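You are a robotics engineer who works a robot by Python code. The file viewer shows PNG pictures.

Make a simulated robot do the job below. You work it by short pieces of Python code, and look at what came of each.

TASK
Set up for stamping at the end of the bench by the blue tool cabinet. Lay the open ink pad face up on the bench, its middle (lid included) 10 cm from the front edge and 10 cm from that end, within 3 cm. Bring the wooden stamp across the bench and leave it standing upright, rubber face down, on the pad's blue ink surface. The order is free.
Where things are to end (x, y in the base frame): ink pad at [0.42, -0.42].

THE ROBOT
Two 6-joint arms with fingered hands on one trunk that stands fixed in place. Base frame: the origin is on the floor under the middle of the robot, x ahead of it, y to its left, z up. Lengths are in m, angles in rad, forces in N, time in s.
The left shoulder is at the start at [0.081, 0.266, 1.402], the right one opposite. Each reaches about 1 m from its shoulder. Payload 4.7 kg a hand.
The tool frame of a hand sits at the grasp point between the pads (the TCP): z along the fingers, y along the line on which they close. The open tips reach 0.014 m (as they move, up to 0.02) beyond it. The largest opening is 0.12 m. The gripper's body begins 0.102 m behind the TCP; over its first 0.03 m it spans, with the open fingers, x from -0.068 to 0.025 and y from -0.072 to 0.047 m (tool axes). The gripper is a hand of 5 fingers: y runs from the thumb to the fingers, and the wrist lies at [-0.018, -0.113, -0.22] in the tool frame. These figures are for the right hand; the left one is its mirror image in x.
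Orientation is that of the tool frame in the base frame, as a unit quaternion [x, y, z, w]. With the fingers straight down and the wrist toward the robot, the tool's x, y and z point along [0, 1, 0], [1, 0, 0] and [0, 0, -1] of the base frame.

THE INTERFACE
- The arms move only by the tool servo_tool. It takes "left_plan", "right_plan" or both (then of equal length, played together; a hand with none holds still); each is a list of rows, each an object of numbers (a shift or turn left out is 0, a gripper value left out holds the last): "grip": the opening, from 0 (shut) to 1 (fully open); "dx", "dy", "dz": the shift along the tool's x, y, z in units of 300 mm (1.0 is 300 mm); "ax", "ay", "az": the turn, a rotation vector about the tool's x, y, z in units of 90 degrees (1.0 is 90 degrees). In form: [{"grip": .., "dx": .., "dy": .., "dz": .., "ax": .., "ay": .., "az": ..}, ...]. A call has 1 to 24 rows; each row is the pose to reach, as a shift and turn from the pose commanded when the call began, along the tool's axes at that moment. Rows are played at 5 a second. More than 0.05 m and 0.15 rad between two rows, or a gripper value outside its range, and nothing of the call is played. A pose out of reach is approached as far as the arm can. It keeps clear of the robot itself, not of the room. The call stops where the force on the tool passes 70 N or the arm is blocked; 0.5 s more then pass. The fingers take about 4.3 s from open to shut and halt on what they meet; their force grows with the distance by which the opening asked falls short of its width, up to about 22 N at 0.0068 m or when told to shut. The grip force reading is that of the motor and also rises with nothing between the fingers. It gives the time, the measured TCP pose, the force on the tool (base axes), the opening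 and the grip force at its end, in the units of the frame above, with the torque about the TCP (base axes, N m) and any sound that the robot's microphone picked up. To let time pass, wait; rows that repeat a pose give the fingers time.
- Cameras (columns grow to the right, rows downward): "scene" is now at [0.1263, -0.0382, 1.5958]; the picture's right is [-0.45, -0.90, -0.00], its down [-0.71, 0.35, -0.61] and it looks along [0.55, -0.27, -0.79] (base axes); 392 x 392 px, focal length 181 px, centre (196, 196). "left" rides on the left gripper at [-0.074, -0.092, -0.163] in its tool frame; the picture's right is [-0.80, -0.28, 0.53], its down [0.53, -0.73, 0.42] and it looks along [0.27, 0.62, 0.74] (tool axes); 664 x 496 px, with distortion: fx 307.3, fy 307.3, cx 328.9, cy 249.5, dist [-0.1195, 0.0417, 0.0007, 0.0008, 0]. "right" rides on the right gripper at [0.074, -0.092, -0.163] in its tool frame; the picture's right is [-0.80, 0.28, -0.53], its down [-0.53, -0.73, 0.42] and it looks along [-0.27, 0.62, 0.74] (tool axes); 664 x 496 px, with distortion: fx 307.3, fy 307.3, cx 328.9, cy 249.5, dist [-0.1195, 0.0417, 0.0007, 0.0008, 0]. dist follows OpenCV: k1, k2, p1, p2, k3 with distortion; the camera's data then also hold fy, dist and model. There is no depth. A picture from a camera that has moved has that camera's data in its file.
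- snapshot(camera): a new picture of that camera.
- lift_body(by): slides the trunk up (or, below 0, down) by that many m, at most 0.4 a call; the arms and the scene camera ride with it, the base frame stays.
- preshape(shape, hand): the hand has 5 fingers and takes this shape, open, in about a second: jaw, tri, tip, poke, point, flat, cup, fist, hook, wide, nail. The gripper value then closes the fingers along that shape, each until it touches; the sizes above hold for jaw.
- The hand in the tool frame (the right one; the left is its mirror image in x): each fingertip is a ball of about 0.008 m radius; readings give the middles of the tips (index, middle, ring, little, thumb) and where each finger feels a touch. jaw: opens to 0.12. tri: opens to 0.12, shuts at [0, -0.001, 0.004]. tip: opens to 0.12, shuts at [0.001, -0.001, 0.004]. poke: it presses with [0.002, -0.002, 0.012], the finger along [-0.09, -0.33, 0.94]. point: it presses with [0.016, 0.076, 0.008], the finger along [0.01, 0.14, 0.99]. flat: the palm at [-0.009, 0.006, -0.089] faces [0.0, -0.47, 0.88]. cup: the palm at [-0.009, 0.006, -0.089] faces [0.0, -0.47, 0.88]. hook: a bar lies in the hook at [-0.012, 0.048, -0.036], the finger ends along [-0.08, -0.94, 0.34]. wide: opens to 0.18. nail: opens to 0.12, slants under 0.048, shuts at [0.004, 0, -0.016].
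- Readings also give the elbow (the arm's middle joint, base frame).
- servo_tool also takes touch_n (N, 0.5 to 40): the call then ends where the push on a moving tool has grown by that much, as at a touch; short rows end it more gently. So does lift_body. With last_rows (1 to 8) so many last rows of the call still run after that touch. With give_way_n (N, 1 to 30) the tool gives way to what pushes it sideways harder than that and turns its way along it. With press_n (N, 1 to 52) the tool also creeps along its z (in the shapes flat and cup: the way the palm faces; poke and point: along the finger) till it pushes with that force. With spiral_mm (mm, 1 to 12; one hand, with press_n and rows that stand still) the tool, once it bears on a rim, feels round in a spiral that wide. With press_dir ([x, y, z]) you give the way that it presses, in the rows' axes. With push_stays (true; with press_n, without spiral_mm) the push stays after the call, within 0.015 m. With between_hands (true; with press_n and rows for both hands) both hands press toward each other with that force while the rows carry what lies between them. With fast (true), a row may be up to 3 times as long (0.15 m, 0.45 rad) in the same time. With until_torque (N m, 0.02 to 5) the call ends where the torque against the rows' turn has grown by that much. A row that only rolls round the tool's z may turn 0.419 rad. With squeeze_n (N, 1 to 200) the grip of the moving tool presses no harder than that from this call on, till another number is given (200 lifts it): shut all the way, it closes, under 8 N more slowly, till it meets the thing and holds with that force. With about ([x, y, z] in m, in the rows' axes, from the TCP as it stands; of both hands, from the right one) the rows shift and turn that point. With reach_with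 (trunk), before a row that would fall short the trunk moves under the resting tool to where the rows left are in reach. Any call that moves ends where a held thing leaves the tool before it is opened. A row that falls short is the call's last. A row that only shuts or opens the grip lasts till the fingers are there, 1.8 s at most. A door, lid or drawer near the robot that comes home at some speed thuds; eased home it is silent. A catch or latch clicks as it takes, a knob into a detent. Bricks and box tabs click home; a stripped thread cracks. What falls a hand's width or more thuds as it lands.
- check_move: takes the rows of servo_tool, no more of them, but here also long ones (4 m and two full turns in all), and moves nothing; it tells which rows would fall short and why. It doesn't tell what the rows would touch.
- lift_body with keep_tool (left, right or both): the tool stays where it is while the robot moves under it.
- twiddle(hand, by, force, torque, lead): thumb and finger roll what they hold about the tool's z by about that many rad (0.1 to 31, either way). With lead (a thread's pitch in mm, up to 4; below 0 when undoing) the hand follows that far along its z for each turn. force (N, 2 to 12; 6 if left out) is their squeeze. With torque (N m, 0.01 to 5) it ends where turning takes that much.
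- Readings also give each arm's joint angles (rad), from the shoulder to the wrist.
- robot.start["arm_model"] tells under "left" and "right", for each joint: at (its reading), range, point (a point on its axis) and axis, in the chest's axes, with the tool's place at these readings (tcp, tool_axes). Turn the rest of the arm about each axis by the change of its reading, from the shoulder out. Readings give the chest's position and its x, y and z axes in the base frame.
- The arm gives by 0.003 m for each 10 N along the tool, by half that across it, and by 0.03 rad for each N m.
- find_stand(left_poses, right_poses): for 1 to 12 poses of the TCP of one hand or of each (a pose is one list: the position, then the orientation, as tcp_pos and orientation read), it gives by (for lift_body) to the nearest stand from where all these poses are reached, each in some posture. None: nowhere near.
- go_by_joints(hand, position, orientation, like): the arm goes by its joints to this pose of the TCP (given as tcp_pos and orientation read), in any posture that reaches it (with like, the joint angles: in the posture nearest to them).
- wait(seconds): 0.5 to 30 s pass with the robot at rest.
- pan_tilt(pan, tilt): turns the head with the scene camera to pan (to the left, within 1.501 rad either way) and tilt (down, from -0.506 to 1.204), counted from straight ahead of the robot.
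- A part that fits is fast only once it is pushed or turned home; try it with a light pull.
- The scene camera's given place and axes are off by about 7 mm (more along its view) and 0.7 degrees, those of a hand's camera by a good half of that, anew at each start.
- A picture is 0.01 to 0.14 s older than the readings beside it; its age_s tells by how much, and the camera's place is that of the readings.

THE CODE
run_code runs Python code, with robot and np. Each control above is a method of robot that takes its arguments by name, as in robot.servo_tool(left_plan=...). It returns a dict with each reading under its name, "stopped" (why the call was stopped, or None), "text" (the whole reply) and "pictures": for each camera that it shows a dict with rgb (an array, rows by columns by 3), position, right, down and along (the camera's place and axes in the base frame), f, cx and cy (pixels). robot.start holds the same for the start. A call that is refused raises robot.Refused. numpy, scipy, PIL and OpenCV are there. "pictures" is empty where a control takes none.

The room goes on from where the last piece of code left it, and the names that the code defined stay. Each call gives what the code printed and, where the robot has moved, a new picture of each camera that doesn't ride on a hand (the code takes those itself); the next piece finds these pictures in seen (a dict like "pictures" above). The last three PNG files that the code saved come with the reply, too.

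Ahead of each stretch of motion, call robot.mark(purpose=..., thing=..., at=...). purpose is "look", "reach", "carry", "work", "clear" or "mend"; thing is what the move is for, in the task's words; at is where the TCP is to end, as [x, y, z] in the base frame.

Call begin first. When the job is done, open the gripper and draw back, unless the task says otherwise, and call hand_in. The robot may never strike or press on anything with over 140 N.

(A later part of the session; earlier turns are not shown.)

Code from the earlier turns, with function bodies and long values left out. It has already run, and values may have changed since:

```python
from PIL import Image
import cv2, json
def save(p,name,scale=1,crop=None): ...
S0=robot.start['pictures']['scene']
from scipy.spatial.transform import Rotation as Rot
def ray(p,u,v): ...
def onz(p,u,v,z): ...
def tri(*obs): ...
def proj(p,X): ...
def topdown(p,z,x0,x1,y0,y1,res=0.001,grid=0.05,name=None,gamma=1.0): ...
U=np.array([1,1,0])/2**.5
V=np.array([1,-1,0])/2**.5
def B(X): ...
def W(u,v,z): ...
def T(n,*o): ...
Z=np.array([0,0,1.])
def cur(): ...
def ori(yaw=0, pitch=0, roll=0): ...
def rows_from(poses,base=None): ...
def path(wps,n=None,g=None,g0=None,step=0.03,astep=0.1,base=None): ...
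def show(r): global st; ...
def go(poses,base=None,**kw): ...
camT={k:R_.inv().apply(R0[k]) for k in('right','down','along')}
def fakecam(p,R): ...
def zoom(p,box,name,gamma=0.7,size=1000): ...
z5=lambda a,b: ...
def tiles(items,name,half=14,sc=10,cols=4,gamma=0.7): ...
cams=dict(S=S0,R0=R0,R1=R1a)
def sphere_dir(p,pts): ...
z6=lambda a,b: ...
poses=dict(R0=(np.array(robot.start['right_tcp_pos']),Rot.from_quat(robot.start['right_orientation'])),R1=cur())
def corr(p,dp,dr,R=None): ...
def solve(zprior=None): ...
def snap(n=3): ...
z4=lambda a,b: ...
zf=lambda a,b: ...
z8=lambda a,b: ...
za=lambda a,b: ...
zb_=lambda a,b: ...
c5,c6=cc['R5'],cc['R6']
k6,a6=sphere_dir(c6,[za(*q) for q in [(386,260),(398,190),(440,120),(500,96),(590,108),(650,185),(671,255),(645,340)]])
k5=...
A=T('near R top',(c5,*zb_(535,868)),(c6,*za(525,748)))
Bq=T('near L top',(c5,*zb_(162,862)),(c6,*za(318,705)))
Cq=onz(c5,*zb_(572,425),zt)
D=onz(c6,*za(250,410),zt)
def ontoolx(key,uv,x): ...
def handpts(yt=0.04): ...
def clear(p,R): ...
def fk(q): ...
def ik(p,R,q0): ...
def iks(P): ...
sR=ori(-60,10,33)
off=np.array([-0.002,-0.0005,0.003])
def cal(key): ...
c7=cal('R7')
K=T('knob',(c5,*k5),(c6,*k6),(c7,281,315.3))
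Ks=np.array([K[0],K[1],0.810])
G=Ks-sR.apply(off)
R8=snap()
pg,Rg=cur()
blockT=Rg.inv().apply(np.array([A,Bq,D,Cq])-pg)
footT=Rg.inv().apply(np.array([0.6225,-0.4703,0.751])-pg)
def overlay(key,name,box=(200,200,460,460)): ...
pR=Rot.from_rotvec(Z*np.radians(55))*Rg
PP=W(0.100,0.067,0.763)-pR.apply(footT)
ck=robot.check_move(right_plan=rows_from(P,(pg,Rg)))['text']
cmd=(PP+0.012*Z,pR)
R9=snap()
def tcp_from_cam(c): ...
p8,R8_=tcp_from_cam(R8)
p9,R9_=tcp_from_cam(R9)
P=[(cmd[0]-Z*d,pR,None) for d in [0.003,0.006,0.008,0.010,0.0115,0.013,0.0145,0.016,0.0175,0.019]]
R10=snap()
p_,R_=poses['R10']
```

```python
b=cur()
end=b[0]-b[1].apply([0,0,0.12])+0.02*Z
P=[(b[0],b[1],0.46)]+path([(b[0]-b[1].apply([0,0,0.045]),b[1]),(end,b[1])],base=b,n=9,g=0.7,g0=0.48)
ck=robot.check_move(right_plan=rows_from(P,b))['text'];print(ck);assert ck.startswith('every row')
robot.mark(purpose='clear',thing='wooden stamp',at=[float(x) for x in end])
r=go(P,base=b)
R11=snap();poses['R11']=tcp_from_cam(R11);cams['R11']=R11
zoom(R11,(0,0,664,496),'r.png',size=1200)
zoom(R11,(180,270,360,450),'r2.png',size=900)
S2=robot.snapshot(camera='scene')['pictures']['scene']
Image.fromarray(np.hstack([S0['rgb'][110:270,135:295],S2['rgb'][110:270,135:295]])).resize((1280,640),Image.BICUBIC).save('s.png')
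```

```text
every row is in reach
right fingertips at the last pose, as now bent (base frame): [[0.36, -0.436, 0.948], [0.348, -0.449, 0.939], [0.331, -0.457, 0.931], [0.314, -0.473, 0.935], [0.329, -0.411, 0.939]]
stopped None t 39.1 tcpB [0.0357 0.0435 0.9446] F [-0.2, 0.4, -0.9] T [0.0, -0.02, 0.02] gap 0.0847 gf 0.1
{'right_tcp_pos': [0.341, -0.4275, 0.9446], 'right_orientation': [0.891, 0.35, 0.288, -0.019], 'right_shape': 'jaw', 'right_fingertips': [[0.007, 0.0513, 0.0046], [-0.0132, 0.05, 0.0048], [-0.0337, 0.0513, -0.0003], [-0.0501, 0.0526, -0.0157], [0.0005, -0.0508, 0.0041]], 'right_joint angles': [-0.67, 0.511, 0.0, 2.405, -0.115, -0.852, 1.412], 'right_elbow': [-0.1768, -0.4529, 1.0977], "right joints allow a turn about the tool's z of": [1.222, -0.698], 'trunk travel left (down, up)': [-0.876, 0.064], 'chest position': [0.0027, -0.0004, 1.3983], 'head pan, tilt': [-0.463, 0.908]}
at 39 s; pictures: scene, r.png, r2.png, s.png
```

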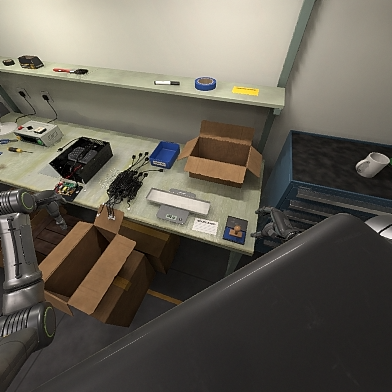

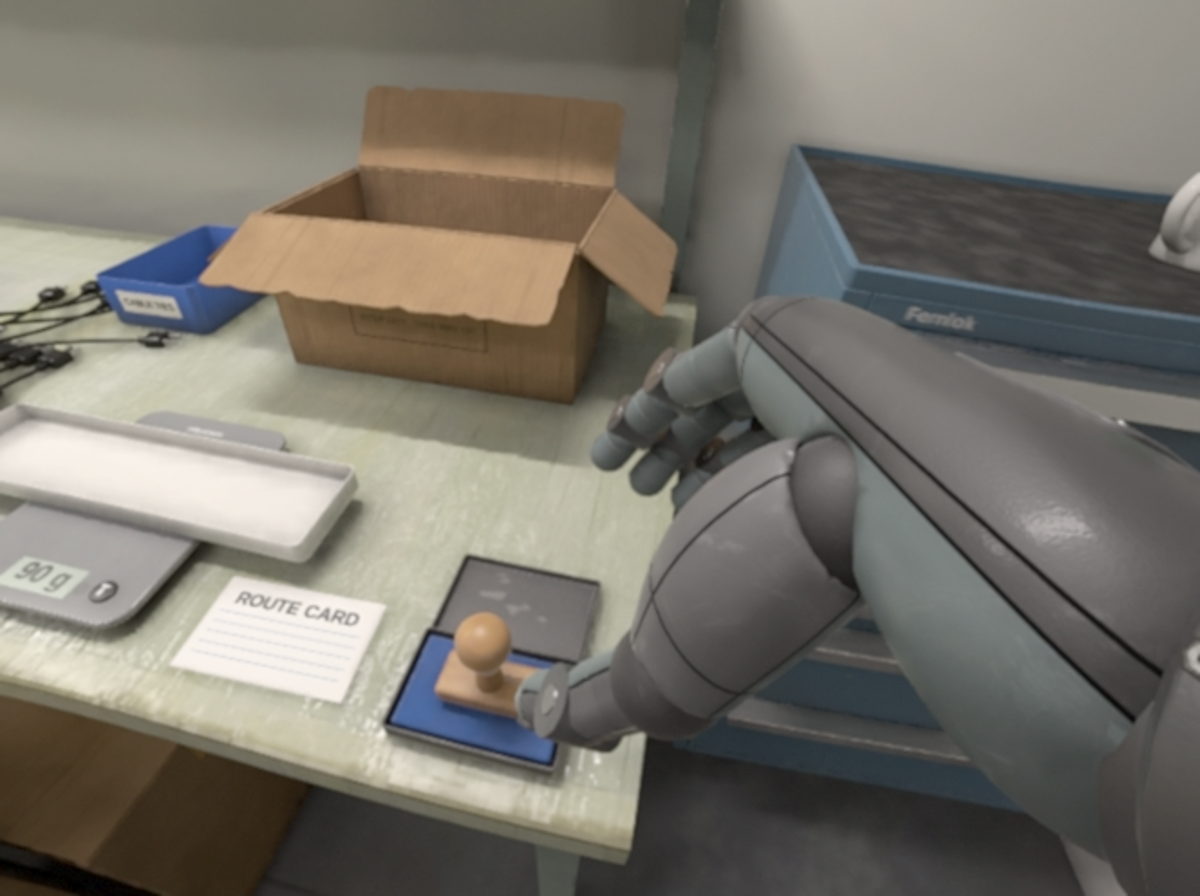

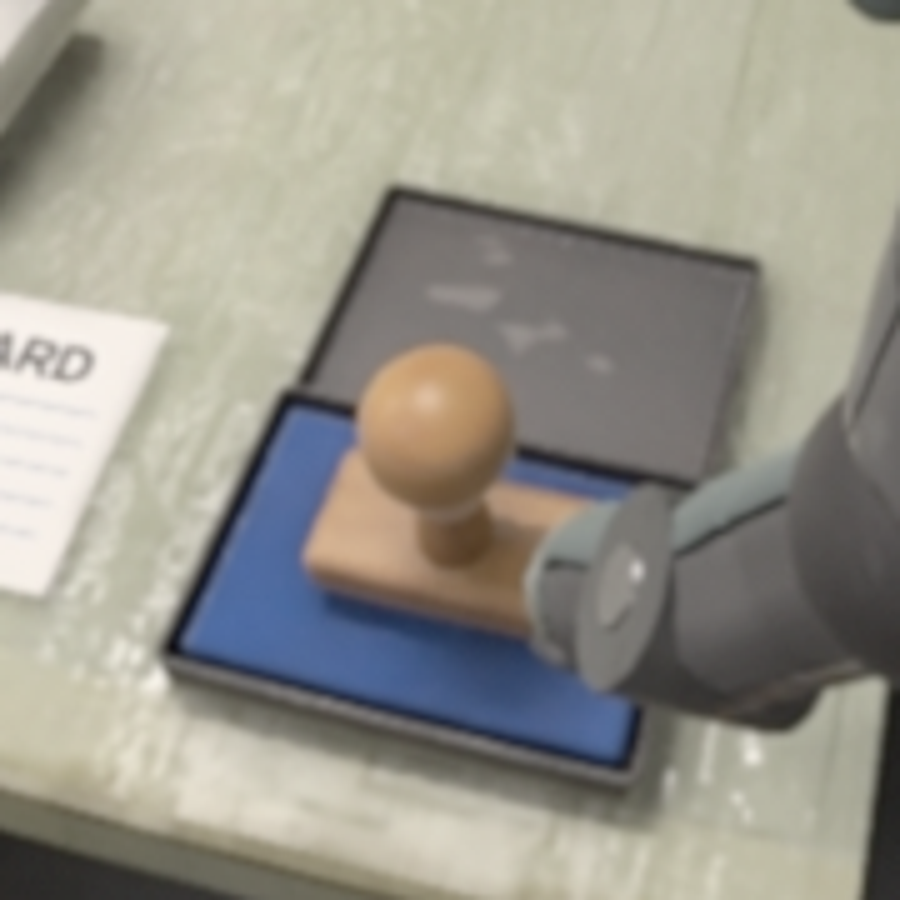

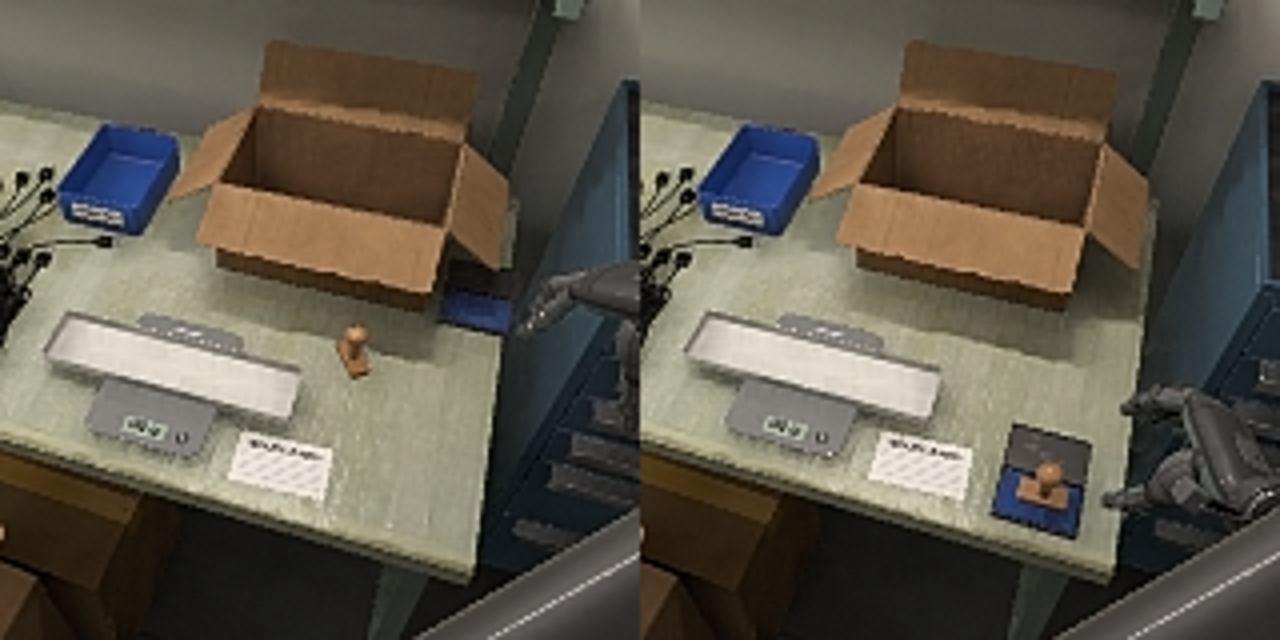

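```python
c=cal('R11');zz=lambda a,b:(180+a/5,270+b/5)
Q=np.array([onz(c,*zz(163,655),.763),onz(c,*zz(635,778),.763),onz(c,*zz(762,262),.757),onz(c,*zz(390,183),.757)])
m=Q.mean(0);cn=onz(c,*zf(631,851),.751)
print('pad middle',m,'from end/front',(B(m)-B(cn))[:2],'knob',B(onz(c,*zz(437,422),.821)))
```

```text
pad middle [ 0.4258 -0.42    0.76  ] from end/front [0.1027 0.0995] knob [0.099  0.0673 0.821 ]
at 39 s; pictures: none, as the robot has not moved
```

Request:
hand_in()

```text
Handed in.
```

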